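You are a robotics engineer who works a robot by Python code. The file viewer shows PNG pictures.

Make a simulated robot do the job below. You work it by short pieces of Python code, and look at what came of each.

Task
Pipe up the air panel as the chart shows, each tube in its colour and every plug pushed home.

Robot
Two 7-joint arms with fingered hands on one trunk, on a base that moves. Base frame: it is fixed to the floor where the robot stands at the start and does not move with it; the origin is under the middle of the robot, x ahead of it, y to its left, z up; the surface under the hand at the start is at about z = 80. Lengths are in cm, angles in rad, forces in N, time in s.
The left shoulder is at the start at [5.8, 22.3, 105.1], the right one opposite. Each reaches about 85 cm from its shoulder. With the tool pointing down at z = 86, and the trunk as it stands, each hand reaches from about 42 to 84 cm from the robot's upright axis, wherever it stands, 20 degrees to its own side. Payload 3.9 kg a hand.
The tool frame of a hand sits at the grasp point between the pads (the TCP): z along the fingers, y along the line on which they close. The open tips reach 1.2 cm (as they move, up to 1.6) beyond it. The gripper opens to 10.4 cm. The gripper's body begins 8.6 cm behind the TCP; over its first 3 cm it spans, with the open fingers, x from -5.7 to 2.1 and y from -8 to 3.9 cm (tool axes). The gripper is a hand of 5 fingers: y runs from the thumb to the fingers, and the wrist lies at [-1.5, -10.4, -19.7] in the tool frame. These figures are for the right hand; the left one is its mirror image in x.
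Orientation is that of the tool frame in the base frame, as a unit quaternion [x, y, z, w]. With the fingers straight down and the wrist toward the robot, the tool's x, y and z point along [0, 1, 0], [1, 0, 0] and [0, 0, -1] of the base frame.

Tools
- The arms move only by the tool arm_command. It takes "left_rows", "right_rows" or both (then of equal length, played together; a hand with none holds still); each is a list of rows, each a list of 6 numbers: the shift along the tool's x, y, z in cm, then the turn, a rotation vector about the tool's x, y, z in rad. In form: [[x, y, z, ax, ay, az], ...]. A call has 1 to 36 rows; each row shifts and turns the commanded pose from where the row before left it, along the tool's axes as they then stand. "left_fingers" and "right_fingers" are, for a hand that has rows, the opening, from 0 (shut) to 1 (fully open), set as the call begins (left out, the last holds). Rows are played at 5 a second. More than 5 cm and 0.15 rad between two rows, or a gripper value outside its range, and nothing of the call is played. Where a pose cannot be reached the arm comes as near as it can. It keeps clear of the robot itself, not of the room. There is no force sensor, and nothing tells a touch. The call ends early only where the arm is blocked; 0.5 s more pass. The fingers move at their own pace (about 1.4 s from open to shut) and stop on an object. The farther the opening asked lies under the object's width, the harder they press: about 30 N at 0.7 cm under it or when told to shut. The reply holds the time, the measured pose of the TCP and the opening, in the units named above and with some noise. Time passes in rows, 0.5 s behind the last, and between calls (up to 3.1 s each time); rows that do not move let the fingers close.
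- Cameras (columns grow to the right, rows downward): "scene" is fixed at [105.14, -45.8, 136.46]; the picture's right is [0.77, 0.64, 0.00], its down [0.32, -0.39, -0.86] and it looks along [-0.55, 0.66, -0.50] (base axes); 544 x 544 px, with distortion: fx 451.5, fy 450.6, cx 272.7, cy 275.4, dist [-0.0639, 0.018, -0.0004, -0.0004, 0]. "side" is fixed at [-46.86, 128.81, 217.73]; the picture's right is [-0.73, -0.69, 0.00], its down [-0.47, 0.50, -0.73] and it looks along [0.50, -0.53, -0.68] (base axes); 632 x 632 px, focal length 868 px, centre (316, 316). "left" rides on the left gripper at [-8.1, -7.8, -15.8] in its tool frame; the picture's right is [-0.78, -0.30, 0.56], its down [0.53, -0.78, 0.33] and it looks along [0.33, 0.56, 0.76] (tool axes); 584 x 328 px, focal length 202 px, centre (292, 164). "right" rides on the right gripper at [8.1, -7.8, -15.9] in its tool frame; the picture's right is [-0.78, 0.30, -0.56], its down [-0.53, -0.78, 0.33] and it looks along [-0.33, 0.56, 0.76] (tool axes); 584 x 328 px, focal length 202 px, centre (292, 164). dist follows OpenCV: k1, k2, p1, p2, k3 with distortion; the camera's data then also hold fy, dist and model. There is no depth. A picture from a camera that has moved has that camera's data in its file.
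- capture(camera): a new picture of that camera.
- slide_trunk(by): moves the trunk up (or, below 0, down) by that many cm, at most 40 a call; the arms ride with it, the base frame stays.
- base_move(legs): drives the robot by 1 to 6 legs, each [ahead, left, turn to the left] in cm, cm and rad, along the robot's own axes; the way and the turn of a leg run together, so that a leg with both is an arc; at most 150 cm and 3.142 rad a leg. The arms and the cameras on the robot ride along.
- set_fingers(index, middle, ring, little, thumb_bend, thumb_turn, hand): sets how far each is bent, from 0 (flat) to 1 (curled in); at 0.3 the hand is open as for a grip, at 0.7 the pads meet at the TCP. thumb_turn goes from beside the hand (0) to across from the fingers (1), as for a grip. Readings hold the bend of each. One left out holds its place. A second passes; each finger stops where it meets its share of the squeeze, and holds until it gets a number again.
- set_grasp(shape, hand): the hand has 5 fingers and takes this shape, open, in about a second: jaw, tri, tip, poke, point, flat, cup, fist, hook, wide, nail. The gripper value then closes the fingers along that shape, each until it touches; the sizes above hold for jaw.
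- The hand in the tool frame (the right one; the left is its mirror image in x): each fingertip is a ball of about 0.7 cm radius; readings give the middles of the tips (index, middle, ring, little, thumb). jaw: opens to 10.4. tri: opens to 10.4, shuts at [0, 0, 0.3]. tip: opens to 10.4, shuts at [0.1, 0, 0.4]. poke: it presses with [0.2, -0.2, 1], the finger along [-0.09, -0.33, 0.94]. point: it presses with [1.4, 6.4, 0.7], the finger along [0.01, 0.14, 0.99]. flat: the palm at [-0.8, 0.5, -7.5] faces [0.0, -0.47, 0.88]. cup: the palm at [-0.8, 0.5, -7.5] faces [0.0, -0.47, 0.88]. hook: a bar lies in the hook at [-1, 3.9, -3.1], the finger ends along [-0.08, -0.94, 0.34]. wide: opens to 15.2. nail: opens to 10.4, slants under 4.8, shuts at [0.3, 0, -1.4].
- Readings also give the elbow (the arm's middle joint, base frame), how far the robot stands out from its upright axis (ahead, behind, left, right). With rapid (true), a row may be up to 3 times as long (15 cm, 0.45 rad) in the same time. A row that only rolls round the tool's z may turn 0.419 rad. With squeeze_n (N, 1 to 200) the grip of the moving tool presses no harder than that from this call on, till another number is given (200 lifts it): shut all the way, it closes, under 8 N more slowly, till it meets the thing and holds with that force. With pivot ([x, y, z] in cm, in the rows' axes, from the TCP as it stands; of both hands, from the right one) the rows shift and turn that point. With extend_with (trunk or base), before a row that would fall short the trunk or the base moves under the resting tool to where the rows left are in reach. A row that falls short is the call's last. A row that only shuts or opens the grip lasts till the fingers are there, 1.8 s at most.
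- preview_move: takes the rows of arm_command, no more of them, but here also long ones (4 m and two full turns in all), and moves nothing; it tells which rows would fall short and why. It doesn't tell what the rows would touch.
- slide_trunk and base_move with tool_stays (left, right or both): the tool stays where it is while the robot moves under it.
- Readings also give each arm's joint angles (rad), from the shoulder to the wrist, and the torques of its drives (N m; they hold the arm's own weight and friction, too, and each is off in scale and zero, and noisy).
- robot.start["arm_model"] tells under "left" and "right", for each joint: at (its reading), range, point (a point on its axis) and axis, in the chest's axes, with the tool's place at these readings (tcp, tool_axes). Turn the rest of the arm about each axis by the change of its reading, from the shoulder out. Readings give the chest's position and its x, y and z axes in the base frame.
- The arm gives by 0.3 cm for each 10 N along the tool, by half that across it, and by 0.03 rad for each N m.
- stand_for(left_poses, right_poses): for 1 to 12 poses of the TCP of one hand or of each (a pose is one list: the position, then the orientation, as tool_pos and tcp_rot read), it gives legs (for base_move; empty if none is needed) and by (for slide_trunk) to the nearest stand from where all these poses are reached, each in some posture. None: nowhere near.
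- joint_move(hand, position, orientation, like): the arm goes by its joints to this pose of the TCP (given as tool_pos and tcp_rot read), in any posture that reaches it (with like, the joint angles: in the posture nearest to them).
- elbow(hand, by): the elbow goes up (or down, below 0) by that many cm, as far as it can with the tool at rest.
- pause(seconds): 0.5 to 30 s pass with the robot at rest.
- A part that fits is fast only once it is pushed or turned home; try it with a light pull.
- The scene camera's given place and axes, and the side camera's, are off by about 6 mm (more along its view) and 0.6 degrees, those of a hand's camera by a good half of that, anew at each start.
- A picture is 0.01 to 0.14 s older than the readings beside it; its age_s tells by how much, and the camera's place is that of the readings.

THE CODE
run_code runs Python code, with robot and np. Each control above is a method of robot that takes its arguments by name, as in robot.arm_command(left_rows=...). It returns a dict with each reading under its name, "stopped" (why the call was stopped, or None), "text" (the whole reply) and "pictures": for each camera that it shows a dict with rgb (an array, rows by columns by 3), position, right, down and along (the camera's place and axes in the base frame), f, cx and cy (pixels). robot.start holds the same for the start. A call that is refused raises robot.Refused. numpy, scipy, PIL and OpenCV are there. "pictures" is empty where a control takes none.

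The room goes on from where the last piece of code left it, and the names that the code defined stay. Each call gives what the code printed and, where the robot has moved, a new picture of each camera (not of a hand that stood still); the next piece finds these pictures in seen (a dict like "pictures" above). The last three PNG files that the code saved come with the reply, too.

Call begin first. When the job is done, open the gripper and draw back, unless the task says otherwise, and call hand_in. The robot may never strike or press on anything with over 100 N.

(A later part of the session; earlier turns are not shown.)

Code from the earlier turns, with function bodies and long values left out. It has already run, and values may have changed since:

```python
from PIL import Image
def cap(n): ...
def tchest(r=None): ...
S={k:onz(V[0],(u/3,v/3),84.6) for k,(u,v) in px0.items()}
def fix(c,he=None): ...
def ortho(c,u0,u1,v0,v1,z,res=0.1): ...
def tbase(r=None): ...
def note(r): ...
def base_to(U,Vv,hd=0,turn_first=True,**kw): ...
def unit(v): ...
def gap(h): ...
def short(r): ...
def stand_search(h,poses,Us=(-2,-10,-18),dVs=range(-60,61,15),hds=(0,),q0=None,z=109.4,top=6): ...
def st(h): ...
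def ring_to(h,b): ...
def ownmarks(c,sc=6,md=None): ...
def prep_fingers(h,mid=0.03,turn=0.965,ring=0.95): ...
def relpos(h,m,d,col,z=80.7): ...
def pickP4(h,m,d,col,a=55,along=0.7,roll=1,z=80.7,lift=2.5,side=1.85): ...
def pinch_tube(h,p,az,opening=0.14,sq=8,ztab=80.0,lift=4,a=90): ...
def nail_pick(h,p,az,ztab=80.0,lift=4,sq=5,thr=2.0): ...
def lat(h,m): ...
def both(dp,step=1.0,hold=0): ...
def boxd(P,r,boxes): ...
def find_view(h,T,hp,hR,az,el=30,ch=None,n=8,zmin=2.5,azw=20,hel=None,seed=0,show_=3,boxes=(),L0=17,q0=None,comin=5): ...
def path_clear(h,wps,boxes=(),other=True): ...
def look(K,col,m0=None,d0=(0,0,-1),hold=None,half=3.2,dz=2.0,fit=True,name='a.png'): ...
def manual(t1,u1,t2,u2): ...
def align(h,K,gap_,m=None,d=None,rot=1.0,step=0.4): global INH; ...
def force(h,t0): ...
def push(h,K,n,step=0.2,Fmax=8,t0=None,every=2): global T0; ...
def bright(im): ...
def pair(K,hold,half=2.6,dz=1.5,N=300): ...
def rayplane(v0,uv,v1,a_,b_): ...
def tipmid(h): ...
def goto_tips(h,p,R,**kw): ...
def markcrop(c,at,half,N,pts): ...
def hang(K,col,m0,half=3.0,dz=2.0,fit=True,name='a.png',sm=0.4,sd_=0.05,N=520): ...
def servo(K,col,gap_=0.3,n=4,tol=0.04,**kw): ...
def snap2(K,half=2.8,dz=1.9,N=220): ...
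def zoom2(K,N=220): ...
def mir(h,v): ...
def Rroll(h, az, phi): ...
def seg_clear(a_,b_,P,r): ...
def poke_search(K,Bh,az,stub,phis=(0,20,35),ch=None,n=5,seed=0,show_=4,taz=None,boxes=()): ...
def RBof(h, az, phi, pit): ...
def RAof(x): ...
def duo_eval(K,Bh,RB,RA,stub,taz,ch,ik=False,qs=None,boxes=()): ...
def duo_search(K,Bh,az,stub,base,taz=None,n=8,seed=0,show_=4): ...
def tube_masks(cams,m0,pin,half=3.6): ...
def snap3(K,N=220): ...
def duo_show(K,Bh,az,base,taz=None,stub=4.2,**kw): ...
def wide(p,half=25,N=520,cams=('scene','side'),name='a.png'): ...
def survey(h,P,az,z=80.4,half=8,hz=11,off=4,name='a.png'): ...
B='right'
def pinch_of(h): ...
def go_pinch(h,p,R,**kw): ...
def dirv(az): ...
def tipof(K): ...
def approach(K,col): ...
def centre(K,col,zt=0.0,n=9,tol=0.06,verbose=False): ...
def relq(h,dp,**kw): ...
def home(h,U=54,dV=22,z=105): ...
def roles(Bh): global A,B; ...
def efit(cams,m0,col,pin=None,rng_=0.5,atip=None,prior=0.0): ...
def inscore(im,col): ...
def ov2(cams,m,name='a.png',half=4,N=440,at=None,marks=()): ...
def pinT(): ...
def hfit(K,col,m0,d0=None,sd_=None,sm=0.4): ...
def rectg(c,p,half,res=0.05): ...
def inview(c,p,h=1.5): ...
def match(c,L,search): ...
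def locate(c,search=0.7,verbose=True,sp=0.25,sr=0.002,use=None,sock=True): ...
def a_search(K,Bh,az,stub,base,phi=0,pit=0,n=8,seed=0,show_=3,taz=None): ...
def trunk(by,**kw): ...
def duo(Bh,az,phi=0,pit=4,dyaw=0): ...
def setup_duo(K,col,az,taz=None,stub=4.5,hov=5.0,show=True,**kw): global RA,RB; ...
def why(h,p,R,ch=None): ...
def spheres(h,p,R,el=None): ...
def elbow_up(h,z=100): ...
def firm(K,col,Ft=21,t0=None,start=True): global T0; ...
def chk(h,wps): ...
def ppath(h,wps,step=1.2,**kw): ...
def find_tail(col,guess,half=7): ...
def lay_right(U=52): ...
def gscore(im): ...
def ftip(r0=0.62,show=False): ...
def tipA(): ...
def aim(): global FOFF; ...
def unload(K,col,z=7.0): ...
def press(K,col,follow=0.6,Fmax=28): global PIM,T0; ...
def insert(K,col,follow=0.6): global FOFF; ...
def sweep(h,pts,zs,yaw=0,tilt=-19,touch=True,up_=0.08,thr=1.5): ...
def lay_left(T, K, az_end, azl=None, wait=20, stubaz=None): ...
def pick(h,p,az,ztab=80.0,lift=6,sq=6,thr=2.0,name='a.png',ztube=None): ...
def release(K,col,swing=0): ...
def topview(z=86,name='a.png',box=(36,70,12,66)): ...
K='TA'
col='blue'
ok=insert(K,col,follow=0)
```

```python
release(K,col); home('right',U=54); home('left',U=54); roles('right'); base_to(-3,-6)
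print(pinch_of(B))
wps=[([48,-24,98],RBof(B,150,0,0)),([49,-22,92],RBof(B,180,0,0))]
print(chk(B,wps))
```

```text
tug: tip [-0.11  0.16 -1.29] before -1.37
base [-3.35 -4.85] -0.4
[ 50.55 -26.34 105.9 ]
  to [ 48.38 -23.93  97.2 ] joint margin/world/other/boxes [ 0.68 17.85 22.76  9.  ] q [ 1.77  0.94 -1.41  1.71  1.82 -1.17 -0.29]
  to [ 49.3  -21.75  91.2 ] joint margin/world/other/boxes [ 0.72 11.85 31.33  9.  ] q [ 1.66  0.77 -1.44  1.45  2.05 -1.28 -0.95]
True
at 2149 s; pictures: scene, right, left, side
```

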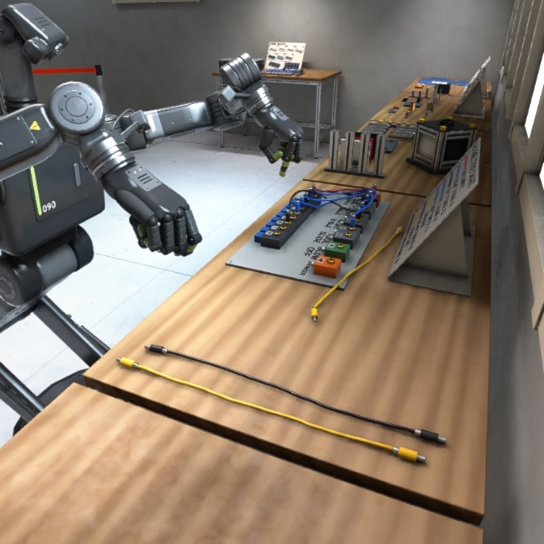

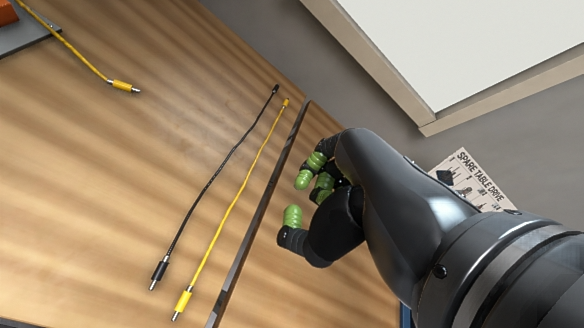

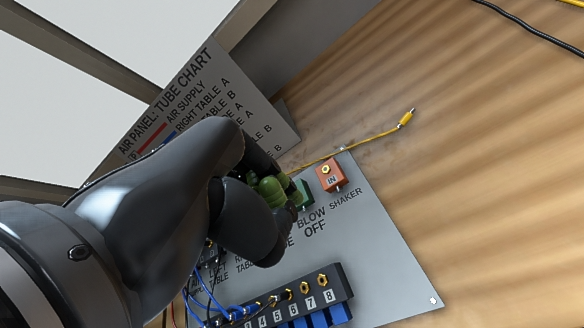

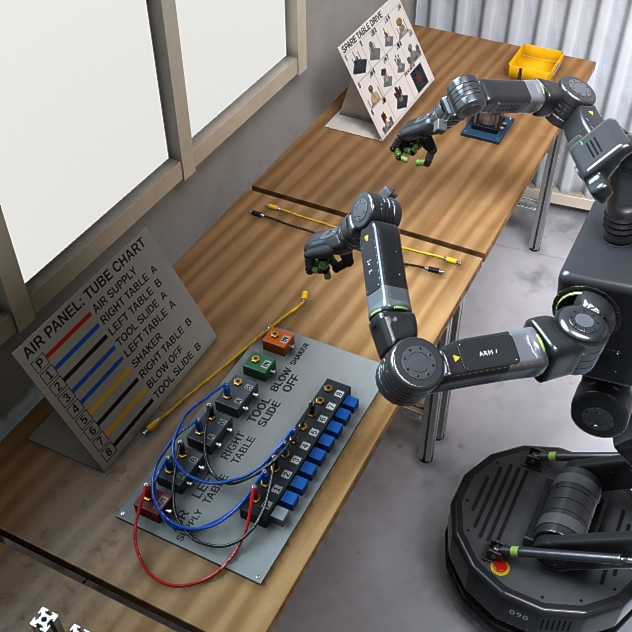

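```python
ppath(B,wps); c=locate(cap(B)); Image.fromarray(bright(ortho(c,35,53,-33,-15,80.5,res=0.025))).save('a.png'); print(c.get('n'))
```

```text
right locate n 4 rms 0.09 true-read at tcp [-0.11 -0.    0.03]
4
at 2152 s; pictures: scene, right, side, a.png
```

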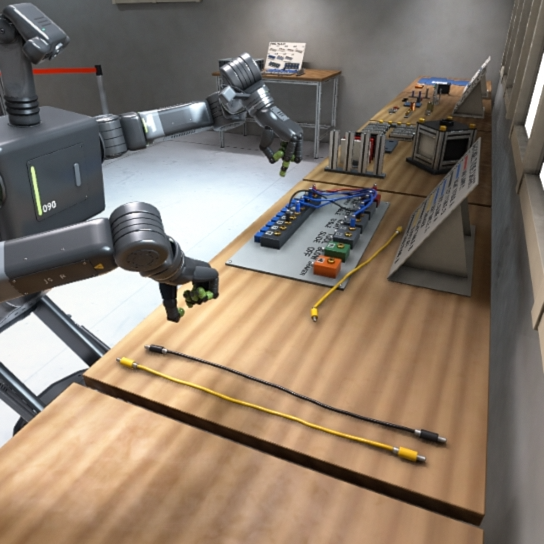

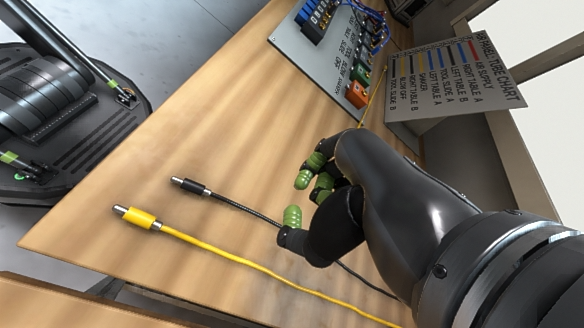

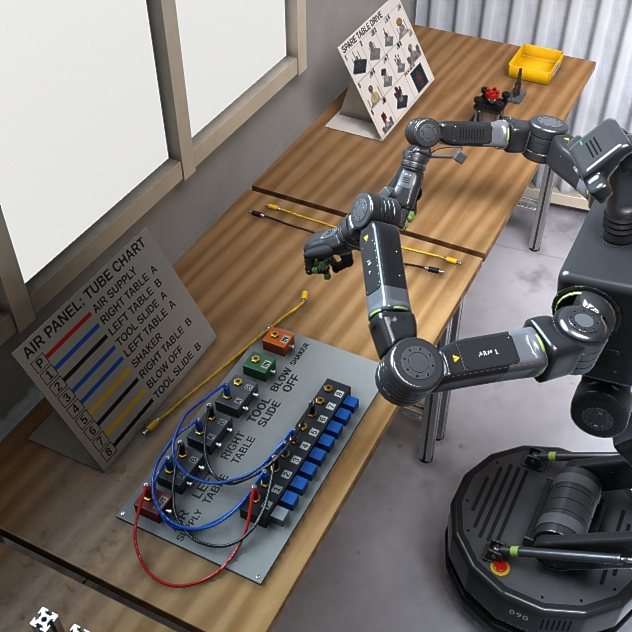

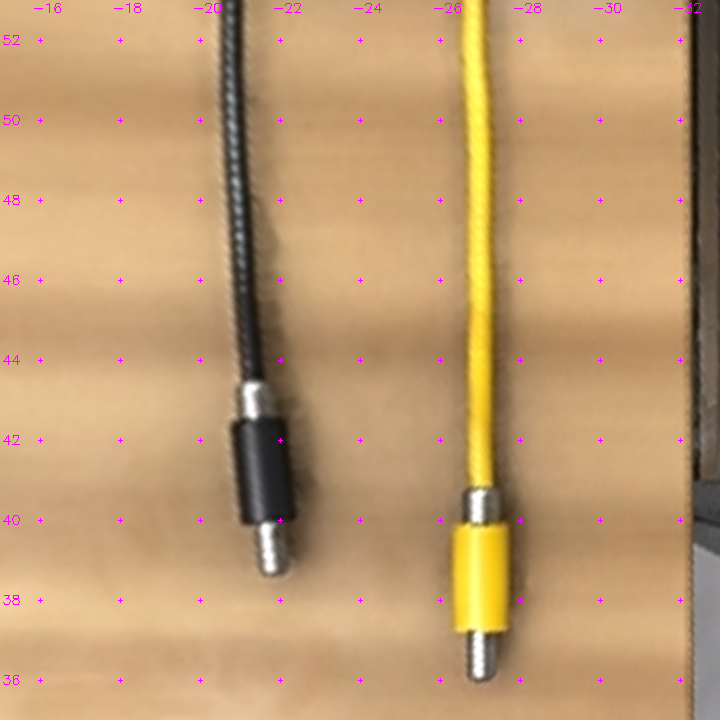

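```python
ok=pick('right',[48.0,-20.92],184,ztab=80.05,name='b.png'); print(ok,pinch_of(B))
```

```text
touch True [-0.02  0.19  0.04]
True [ 48.05 -21.12  85.91]
at 2162 s; pictures: scene, right, side, b.png
```

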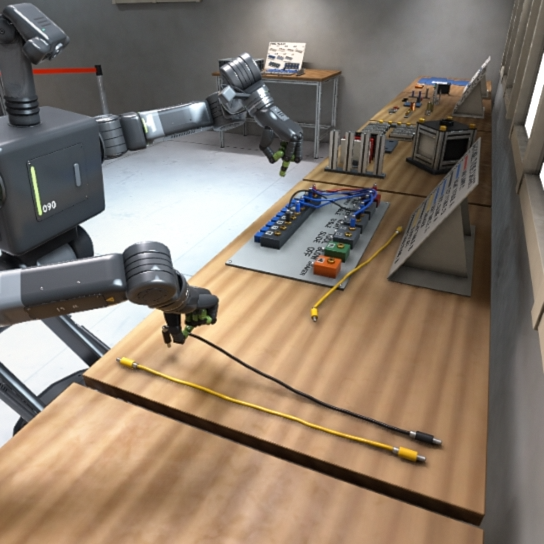

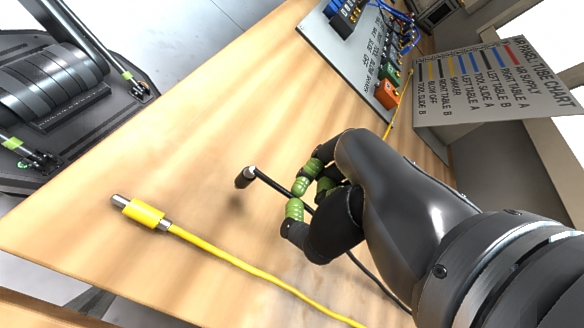

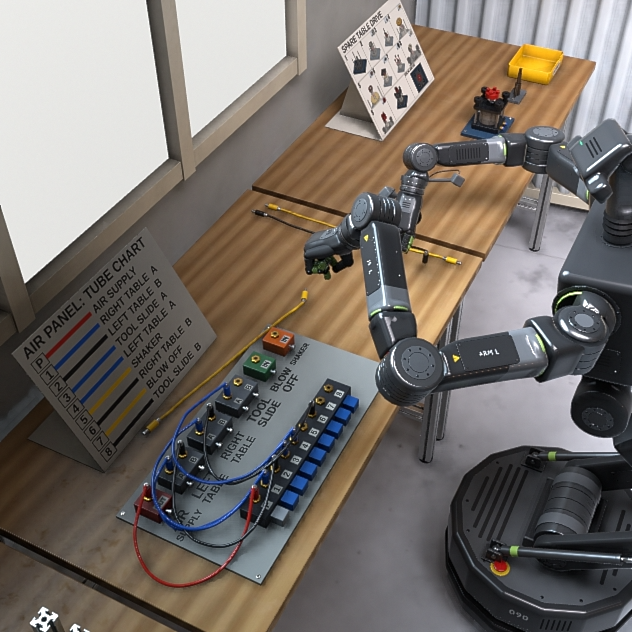

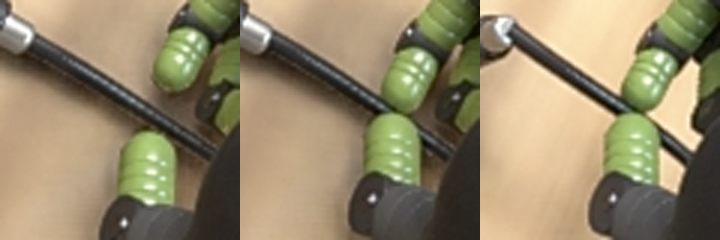

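```python
K='TB'; col='black'
ppath(B,[([52,-20,98],RBof(B,165,6,0)),([56,-18,112],RBof(B,115,12,0))])
trunk(16); print(pinch_of(B),tchest()[0])
base_to(-6,12); print(pinch_of(B))
```

```text
chest z 125.4
[ 56.11 -18.04 127.78] [ -5.84  -5.03 125.44]
base [-5.65 11.62] -0.2
[ 53.54  -1.07 128.04]
at 2182 s; pictures: scene, right, left, side
```

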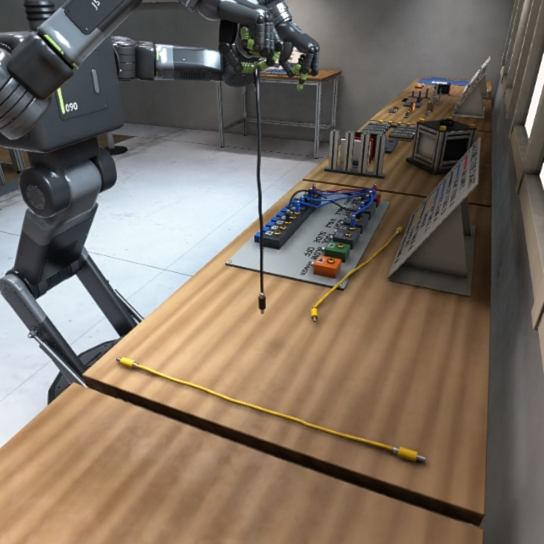

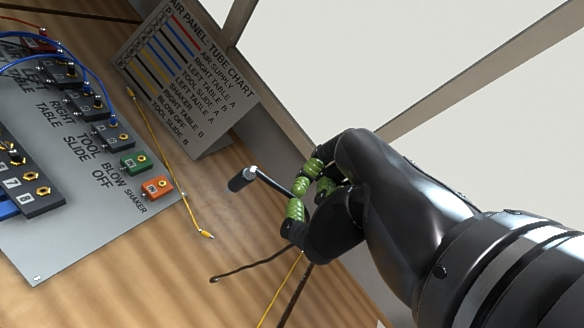

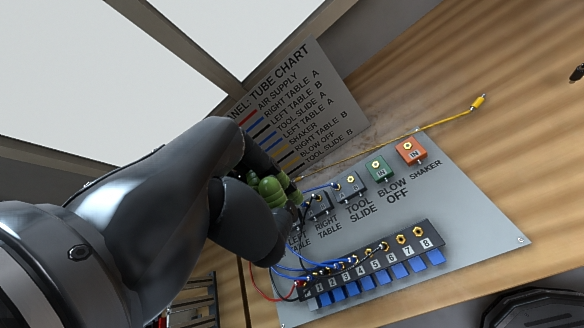

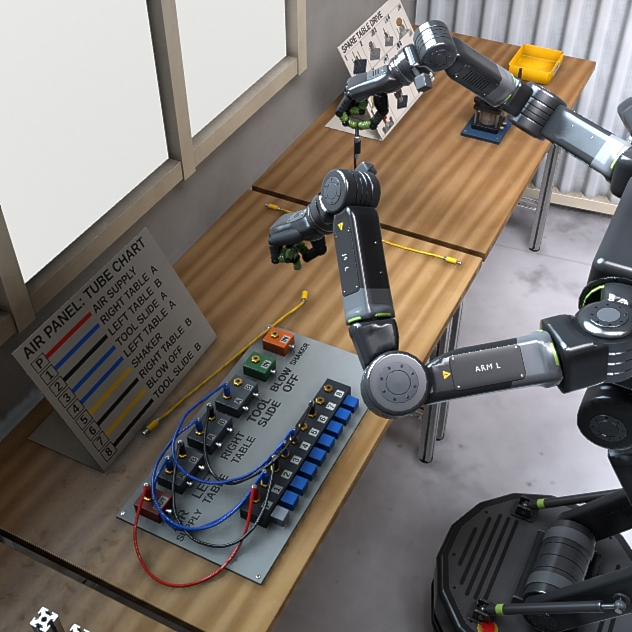

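```python
T3,u,azl=lay_left([43,-9],K,78,azl=80)
b=tbase(); base_to(-3,b[1]+8); print(pinch_of(B))
ppath(B,[([58,24,101],RBof(B,78,10,0))],step=0.8); base_to(-1,33,tool_stays='right'); print(pinch_of(B),tbase())
duo_show(K,'right',78,(-1,33,0),stub=4.55,pit=10)
```

```text
chest z 119.0
chest z 114.0
chest z 109.0
[ 52.1   10.97 109.87]
base [-3.3  19.73] -0.2
[ 54.74  18.93 109.75]
base [-0.94 32.72] -0.2
[ 57.97  23.99 100.83] [-0.94 32.72 -0.  ]
TB 78 (-1, 33, 0) {'mA': 0.6, 'mB': 0.7, 'ez': 99.3, 'tilt': 14.8, 'co': 2.9, 'cw': 2.8, 'vb': 1.1, 'va': 5.4, 'daz': 30.6, 'elA': 36.7, 'elB': 67.7, 'J': 7.2} [ 1.34  0.44 -1.16  1.01  2.27 -0.87 -1.11] [ 1.7   0.33 -1.66  1.41  0.98 -1.2   1.48]
at 2233 s; pictures: scene, right, left, side
```

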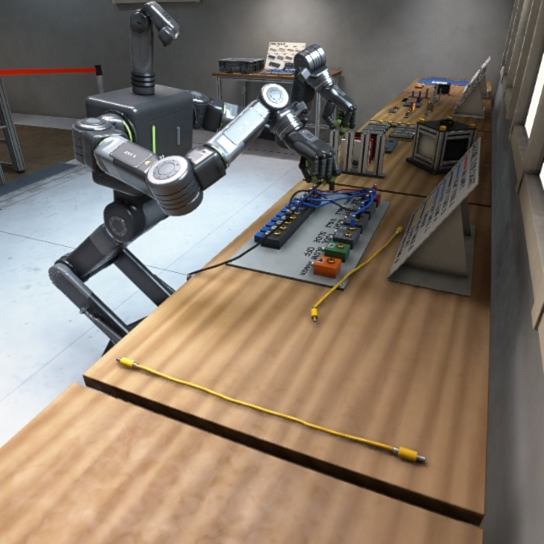

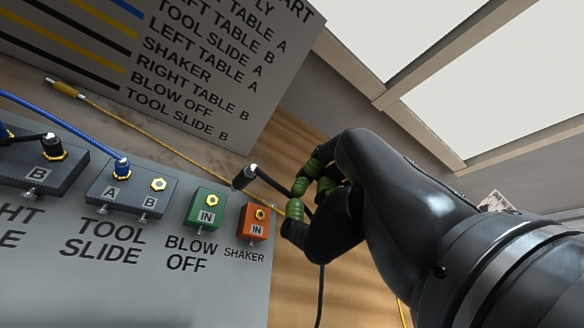

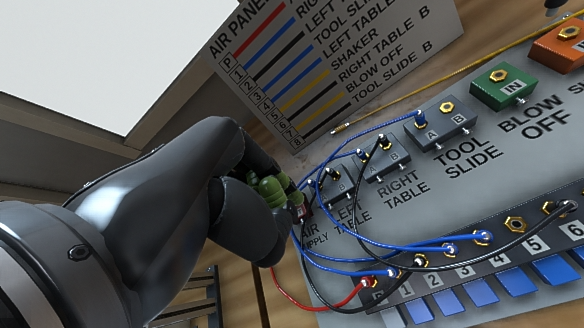

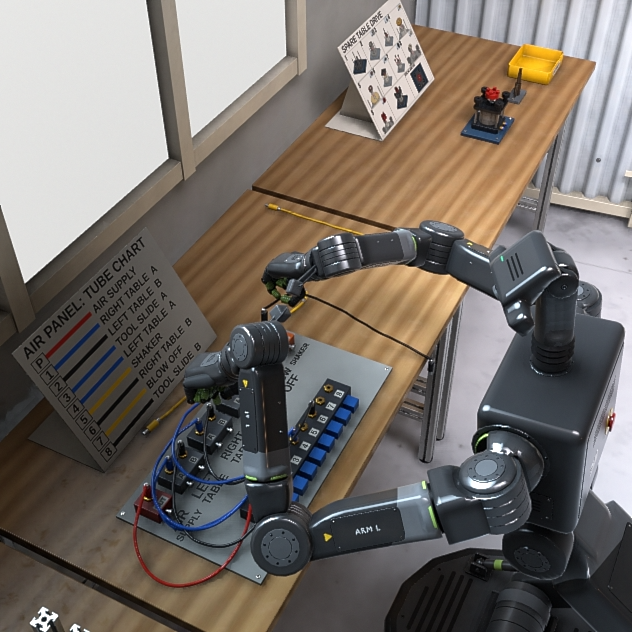

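```python
cs=fix(cap('scene')); cd=fix(cap('side'))
a=Image.fromarray(seen['scene']['rgb']).crop((160,160,350,320)).resize((760,640),Image.LANCZOS); b=Image.fromarray(seen['side']['rgb']).crop((270,250,460,410)).resize((760,640),Image.LANCZOS)
im=Image.new('RGB',(1520,640)); im.paste(a,(0,0)); im.paste(b,(760,0)); im.save('a.png')
```

```text
at 2235 s; pictures: a.png
```

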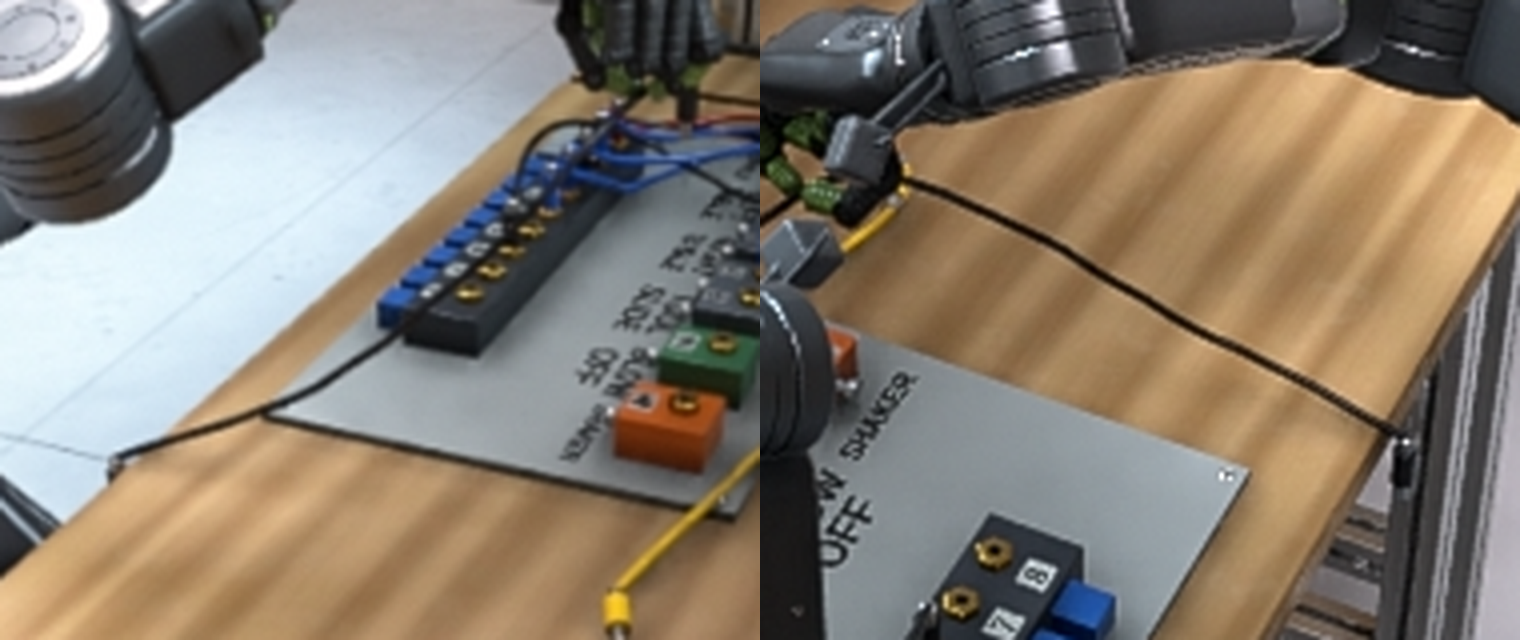

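```python
ppath(B,[([54,19,110],RBof(B,80,12,0))],step=0.8)
trunk(5); ppath(B,[([49,12,117],RBof(B,85,14,0))],step=0.7)
trunk(6); ppath(B,[([46,5,124],RBof(B,90,14,0))],step=0.7)
trunk(5.5); print(pinch_of(B),tchest()[0])
```

```text
chest z 114.5
chest z 120.4
chest z 125.6
[ 45.9    5.09 129.44] [ -3.69  32.93 125.63]
at 2249 s; pictures: scene, right, left, side
```

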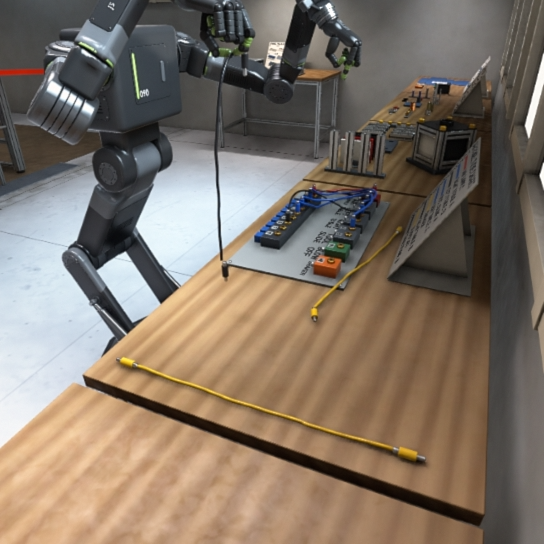

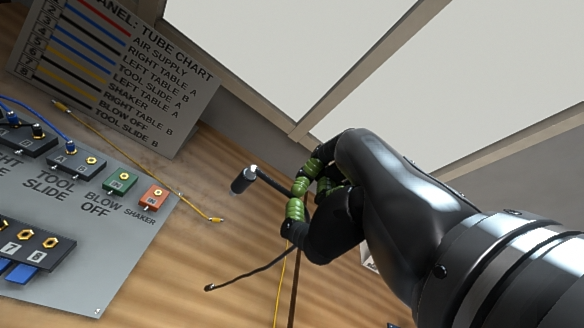

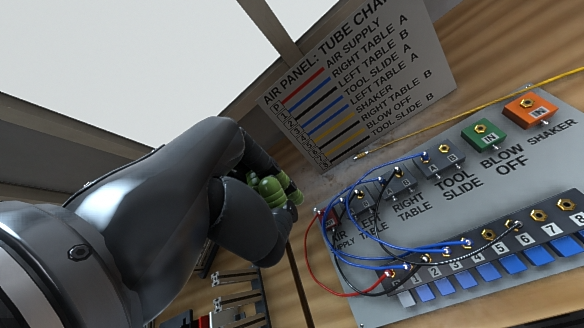

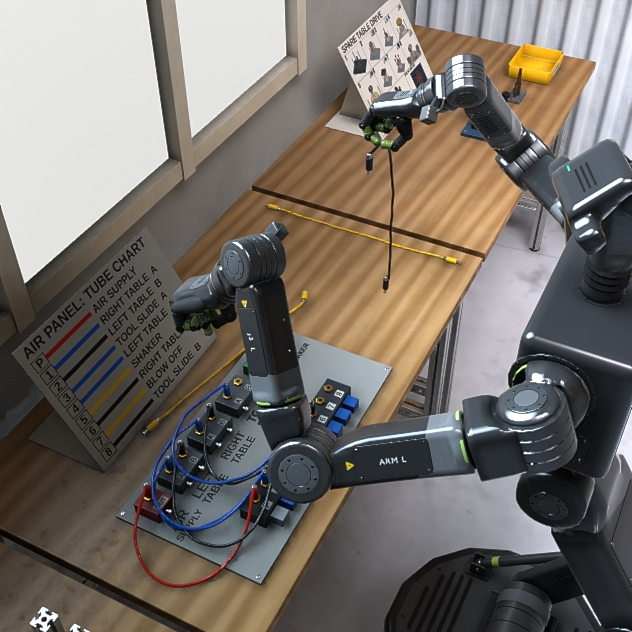

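```python
def lay2(T,K,azl,wait=12,col='black'):
    T3=np.r_[np.array(T,float),0]; u=unit(np.r_[S[K][:2]-T3[:2],0]); ims=[]
    ppath(B,[(T3+6.3*dirv(azl)+[0,0,128],RBof(B,azl,14,0))],step=0.5,astep=0.04); note(robot.pause(seconds=wait)); ims.append(cap('side')['rgb'][150:420,230:500])
    trunk(-3); ppath(B,[(T3+13*u+[0,0,124],RBof(B,azl,13,0))],step=0.6); ims.append(cap('side')['rgb'][150:420,230:500])
    trunk(-4); ppath(B,[(T3+21*u+[0,0,119],RBof(B,azl,12,0))],step=0.6); ims.append(cap('side')['rgb'][150:420,230:500])
    trunk(-4); ppath(B,[(T3+29*u+[0,0,113],RBof(B,azl,10,0))],step=0.6); ims.append(cap('side')['rgb'][150:420,230:500])
    trunk(109.4-tchest()[0][2]); ims.append(cap('side')['rgb'][150:420,230:500]); Image.fromarray(np.hstack(ims)).save('a.png'); print(pinch_of(B)); return T3,u
base_to(-4,17); print(pinch_of(B))
T3,u=lay2([51,-12],K,80)
```

```text
base [-4.32 17.14] -0.3
[ 42.6  -10.82 129.49]
chest z 122.9
chest z 118.8
chest z 114.7
chest z 109.0
[ 58.08  16.14 107.63]
at 2288 s; pictures: scene, right, left, side, a.png
```

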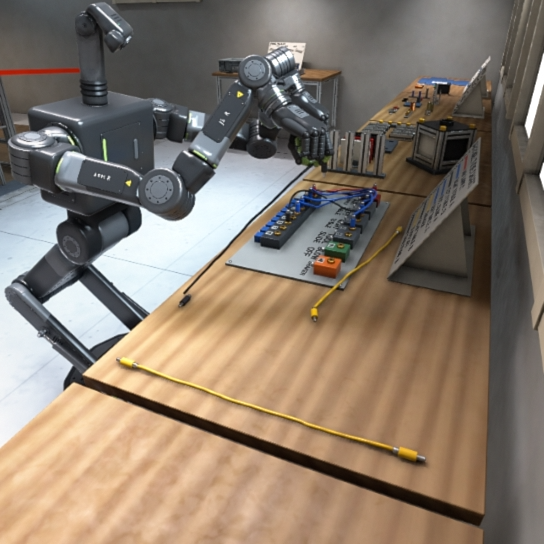

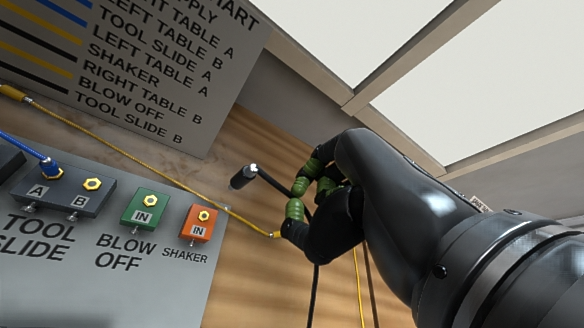

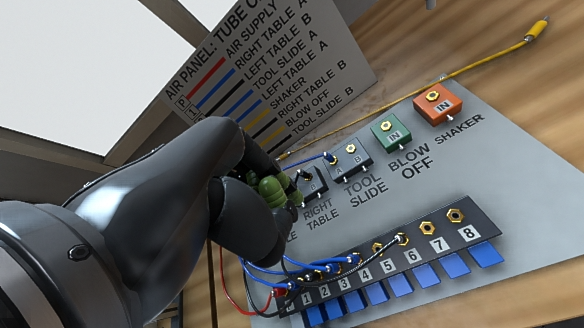

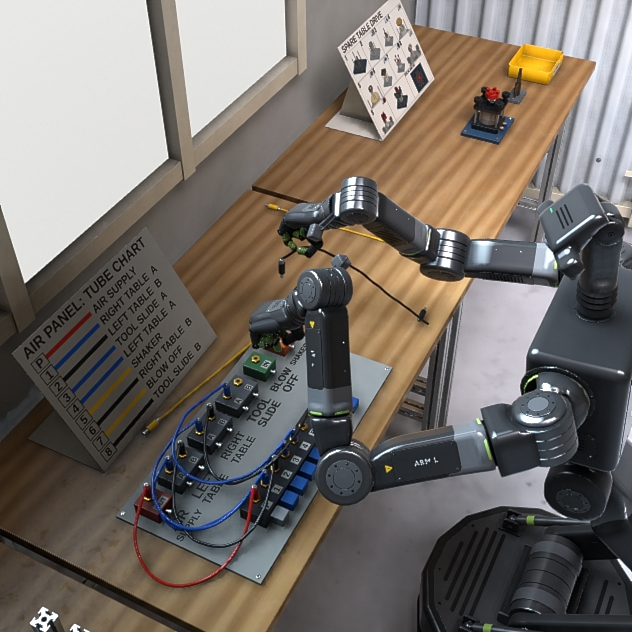

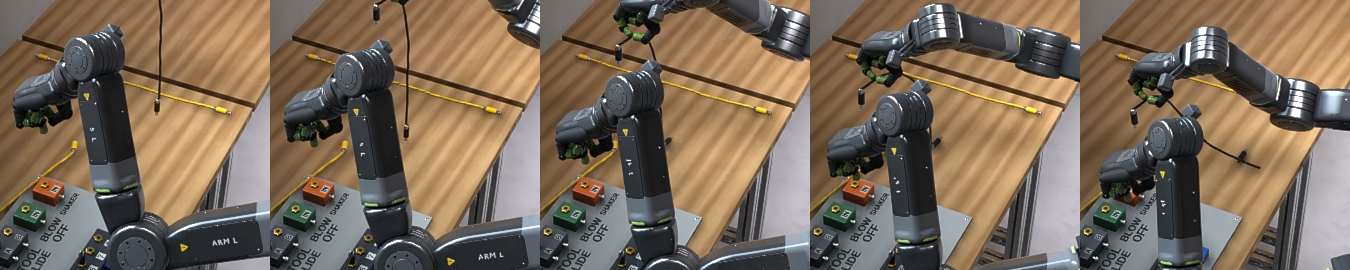

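```python
def twin(sc=(150,230,290,350),sd=(340,260,480,380),name='a.png'):
    a=Image.fromarray(cap('scene')['rgb']).crop(sc).resize((700,600),Image.LANCZOS); b=Image.fromarray(cap('side')['rgb']).crop(sd).resize((700,600),Image.LANCZOS)
    im=Image.new('RGB',(1400,600)); im.paste(a,(0,0)); im.paste(b,(700,0)); im.save(name)
twin()
```

```text
at 2290 s; pictures: a.png
```

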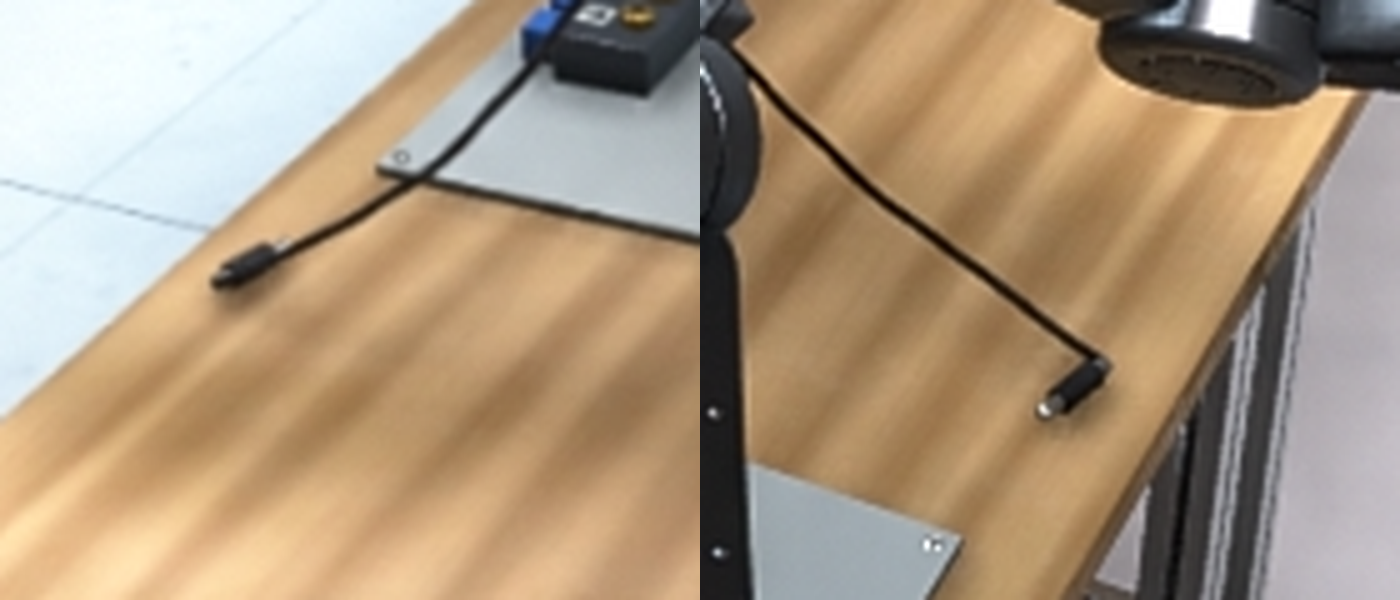

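```python
ppath(B,[([59.5,20,107],RBof(B,78,10,0))],step=0.6); base_to(-1,33,tool_stays='right')
ppath(B,[([61,25.5,101.5],RBof(B,78,10,0)),([61.5,28.5,97.5],RBof(B,78,10,0))],step=0.6)
print(setup_duo(K,col,78,stub=4.6,pit=10)); twin(name='b.png')
```

```text
base [-0.69 32.99] -0.2
  to [ 64.88  43.78 100.53] joint margin/world/other/boxes [ 0.51 11.53  8.44  9.  ] q [ 1.46  0.53 -0.92  0.95  2.14 -1.17 -0.96]
  to [63.84 38.89 95.53] joint margin/world/other/boxes [0.66 6.36 6.65 9.  ] q [ 1.4   0.52 -1.06  1.07  2.2  -0.98 -0.98]
fit-prior [0.35 0.02 0.41] tip [0.39 0.03 5.28] score 0.7 hinge-pinch [1.43 4.62 1.51] n [18, 18]
True
at 2308 s; pictures: scene, right, left, side, a.png, b.png
```

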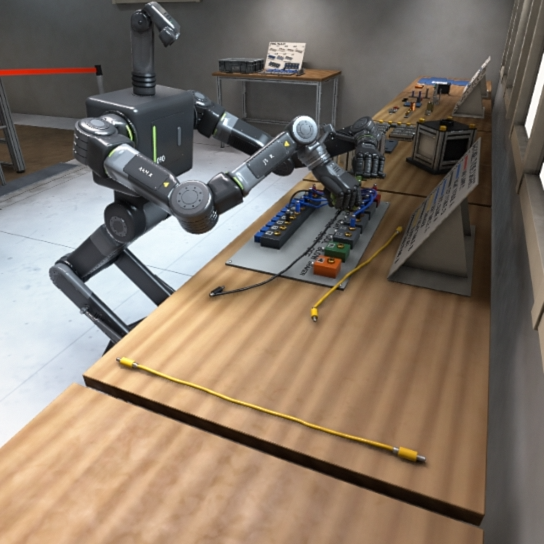

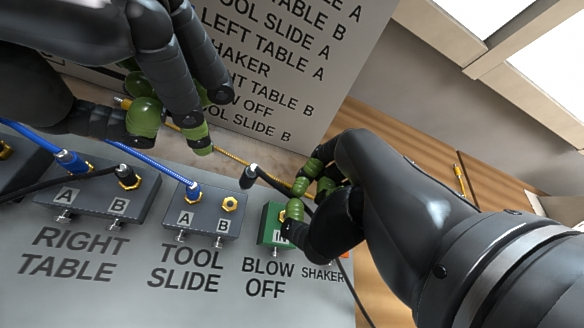

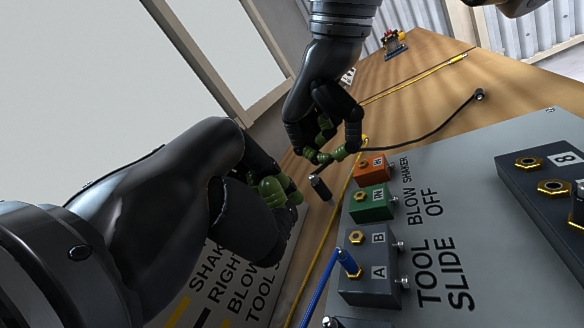

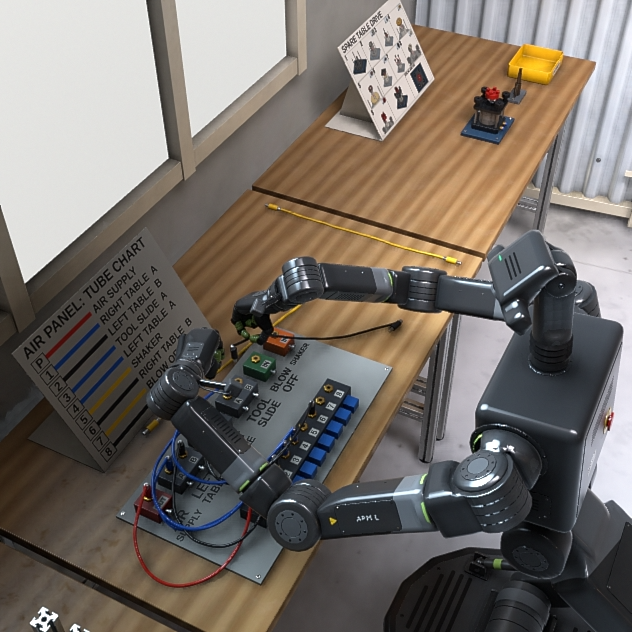

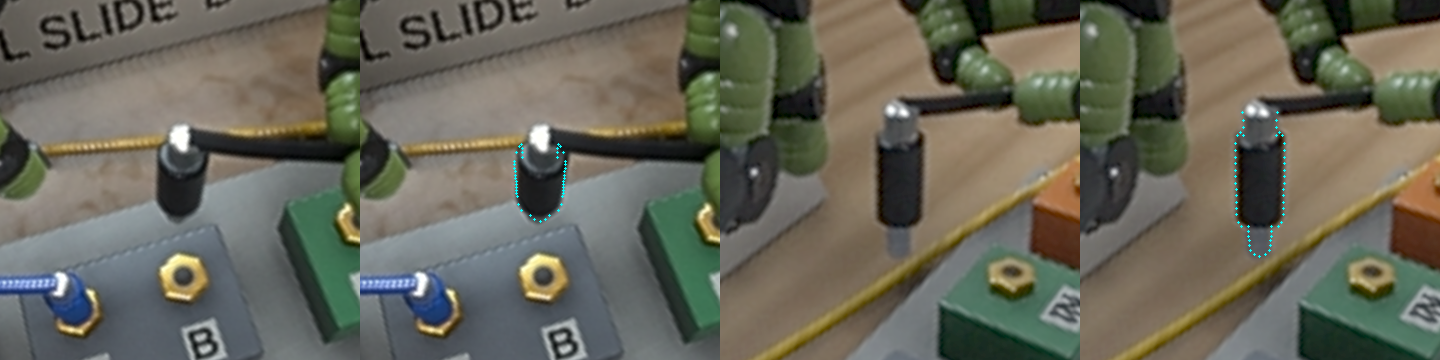

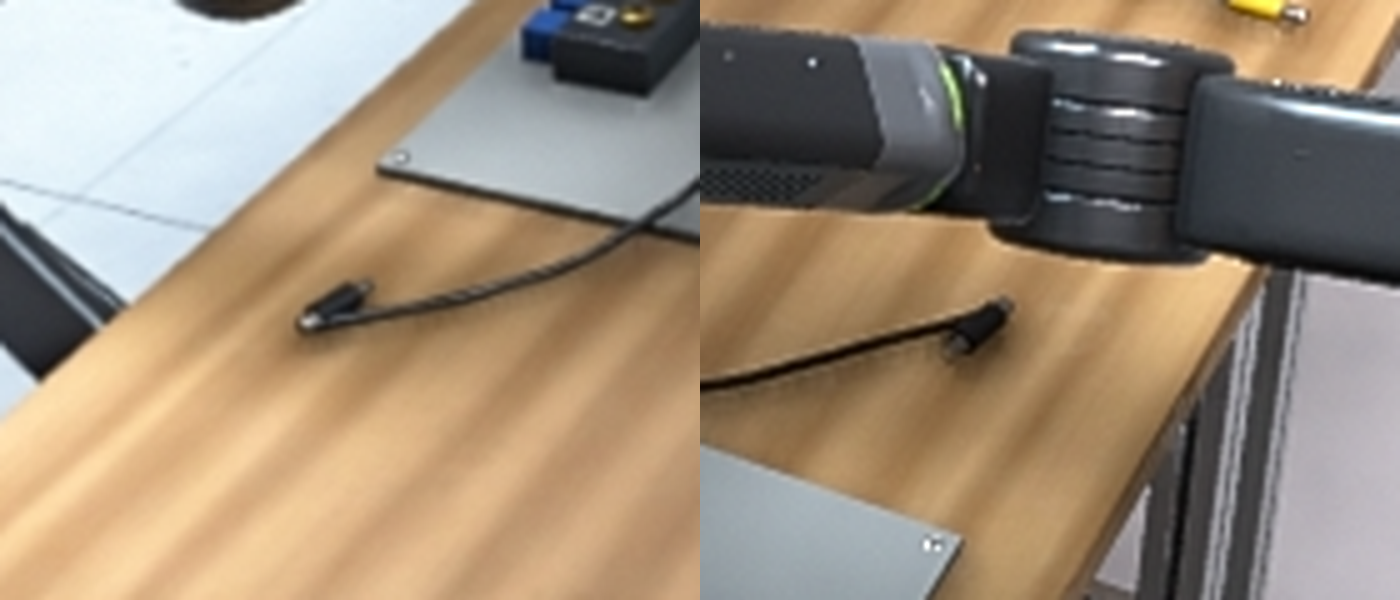

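```python
ok=insert(K,col,follow=0.3); print(ok)
```

```text
elbow [ 31.96  69.74 100.66] [-0.16  0.04  0.02]
hover tip [-0.08 -0.12  0.6 ] A [-0.28  0.11  6.95]
centred [-0.01  0.03 -0.01] after 8
finger offset [-0.1   0.    0.05] score 2.4
finger offset [-0.2  -0.05 -0.  ] score 2.3
start tip [ 0.05 -0.03 -0.09] A [-0.14 -0.17  5.72]
F,tip z,A z: [(0.6, -0.23, 5.38), (2.0, -0.31, 5.2), (2.7, -0.39, 5.17), (4.3, -0.51, 4.78), (5.4, -0.77, 4.59), (7.1, -0.85, 4.49), (9.0, -0.93, 4.41), (10.3, -0.97, 4.22), (12.9, -0.99, 4.32), (11.5, -1.37, 3.95), (13.9, -1.39, 4.03), (17.1, -1.41, 4.04), (20.8, -1.41, 3.86)]
home True free tip [ 0.02  0.03 -1.31]
True
at 2338 s; pictures: scene, right, left, side, a.png
```

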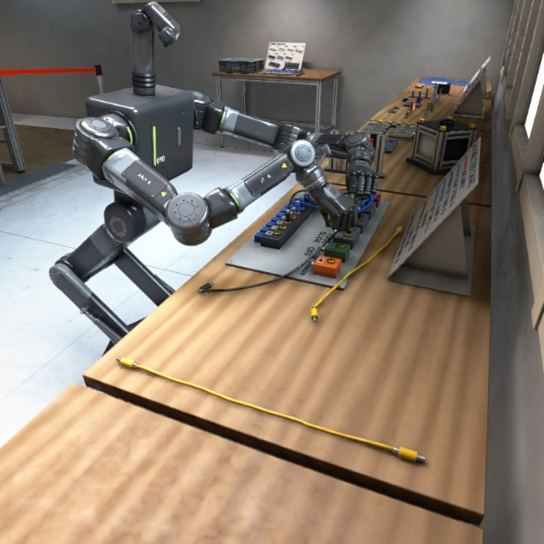

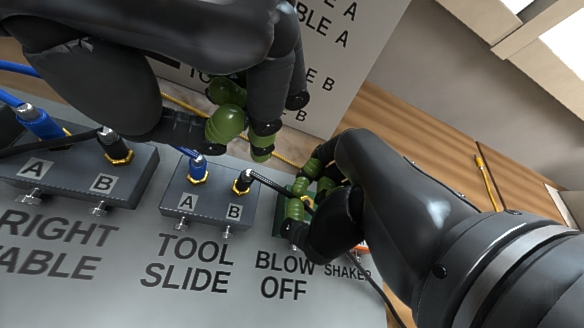

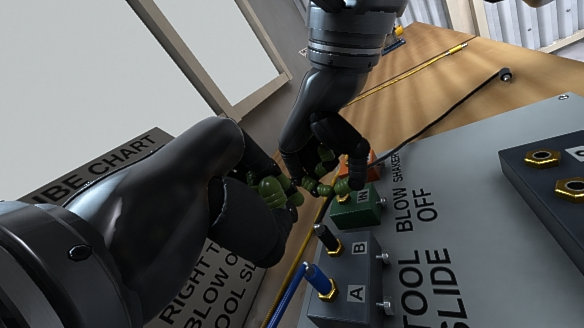

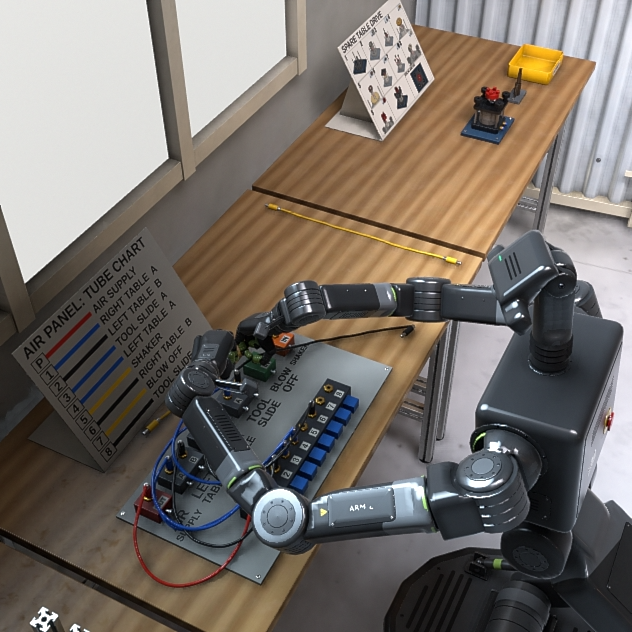

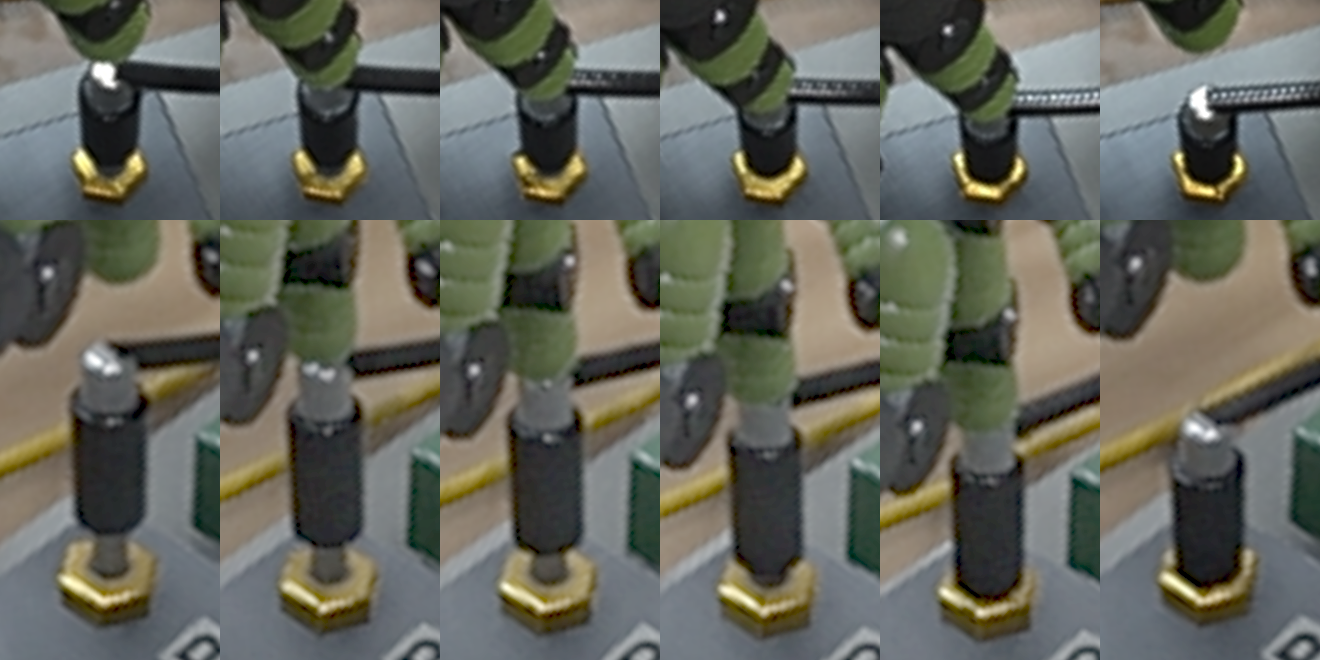

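```python
release(K,col); home('left',U=54); home('right',U=54); twin(name='b.png'); roles('left'); base_to(-16,-14)
wps=[([45,5,98],RBof(B,-110,0,0)),([43,4,92],RBof(B,-125,0,0))]
if chk(B,wps):
    ppath(B,wps); c=locate(cap(B)); Image.fromarray(bright(ortho(c,31,51,-8,12,80.5,res=0.025))).save('a.png')
```

```text
tug: tip [ 0.   -0.03 -1.33] before -1.31
base [-16.26 -13.82] -0.1
  to [45.34  5.2  97.2 ] joint margin/world/other/boxes [ 0.74 17.85 21.44  9.  ] q [ 1.81  0.78 -1.51  1.53  1.38 -1.13  0.46]
  to [43.38  4.1  91.2 ] joint margin/world/other/boxes [ 0.94 11.85 24.42  9.  ] q [ 1.67  0.82 -1.49  1.58  1.45 -1.    0.18]
left locate n 3 rms 0.06 true-read at tcp [-0.12  0.19  0.06]
at 2366 s; pictures: scene, right, left, side, b.png, a.png
```

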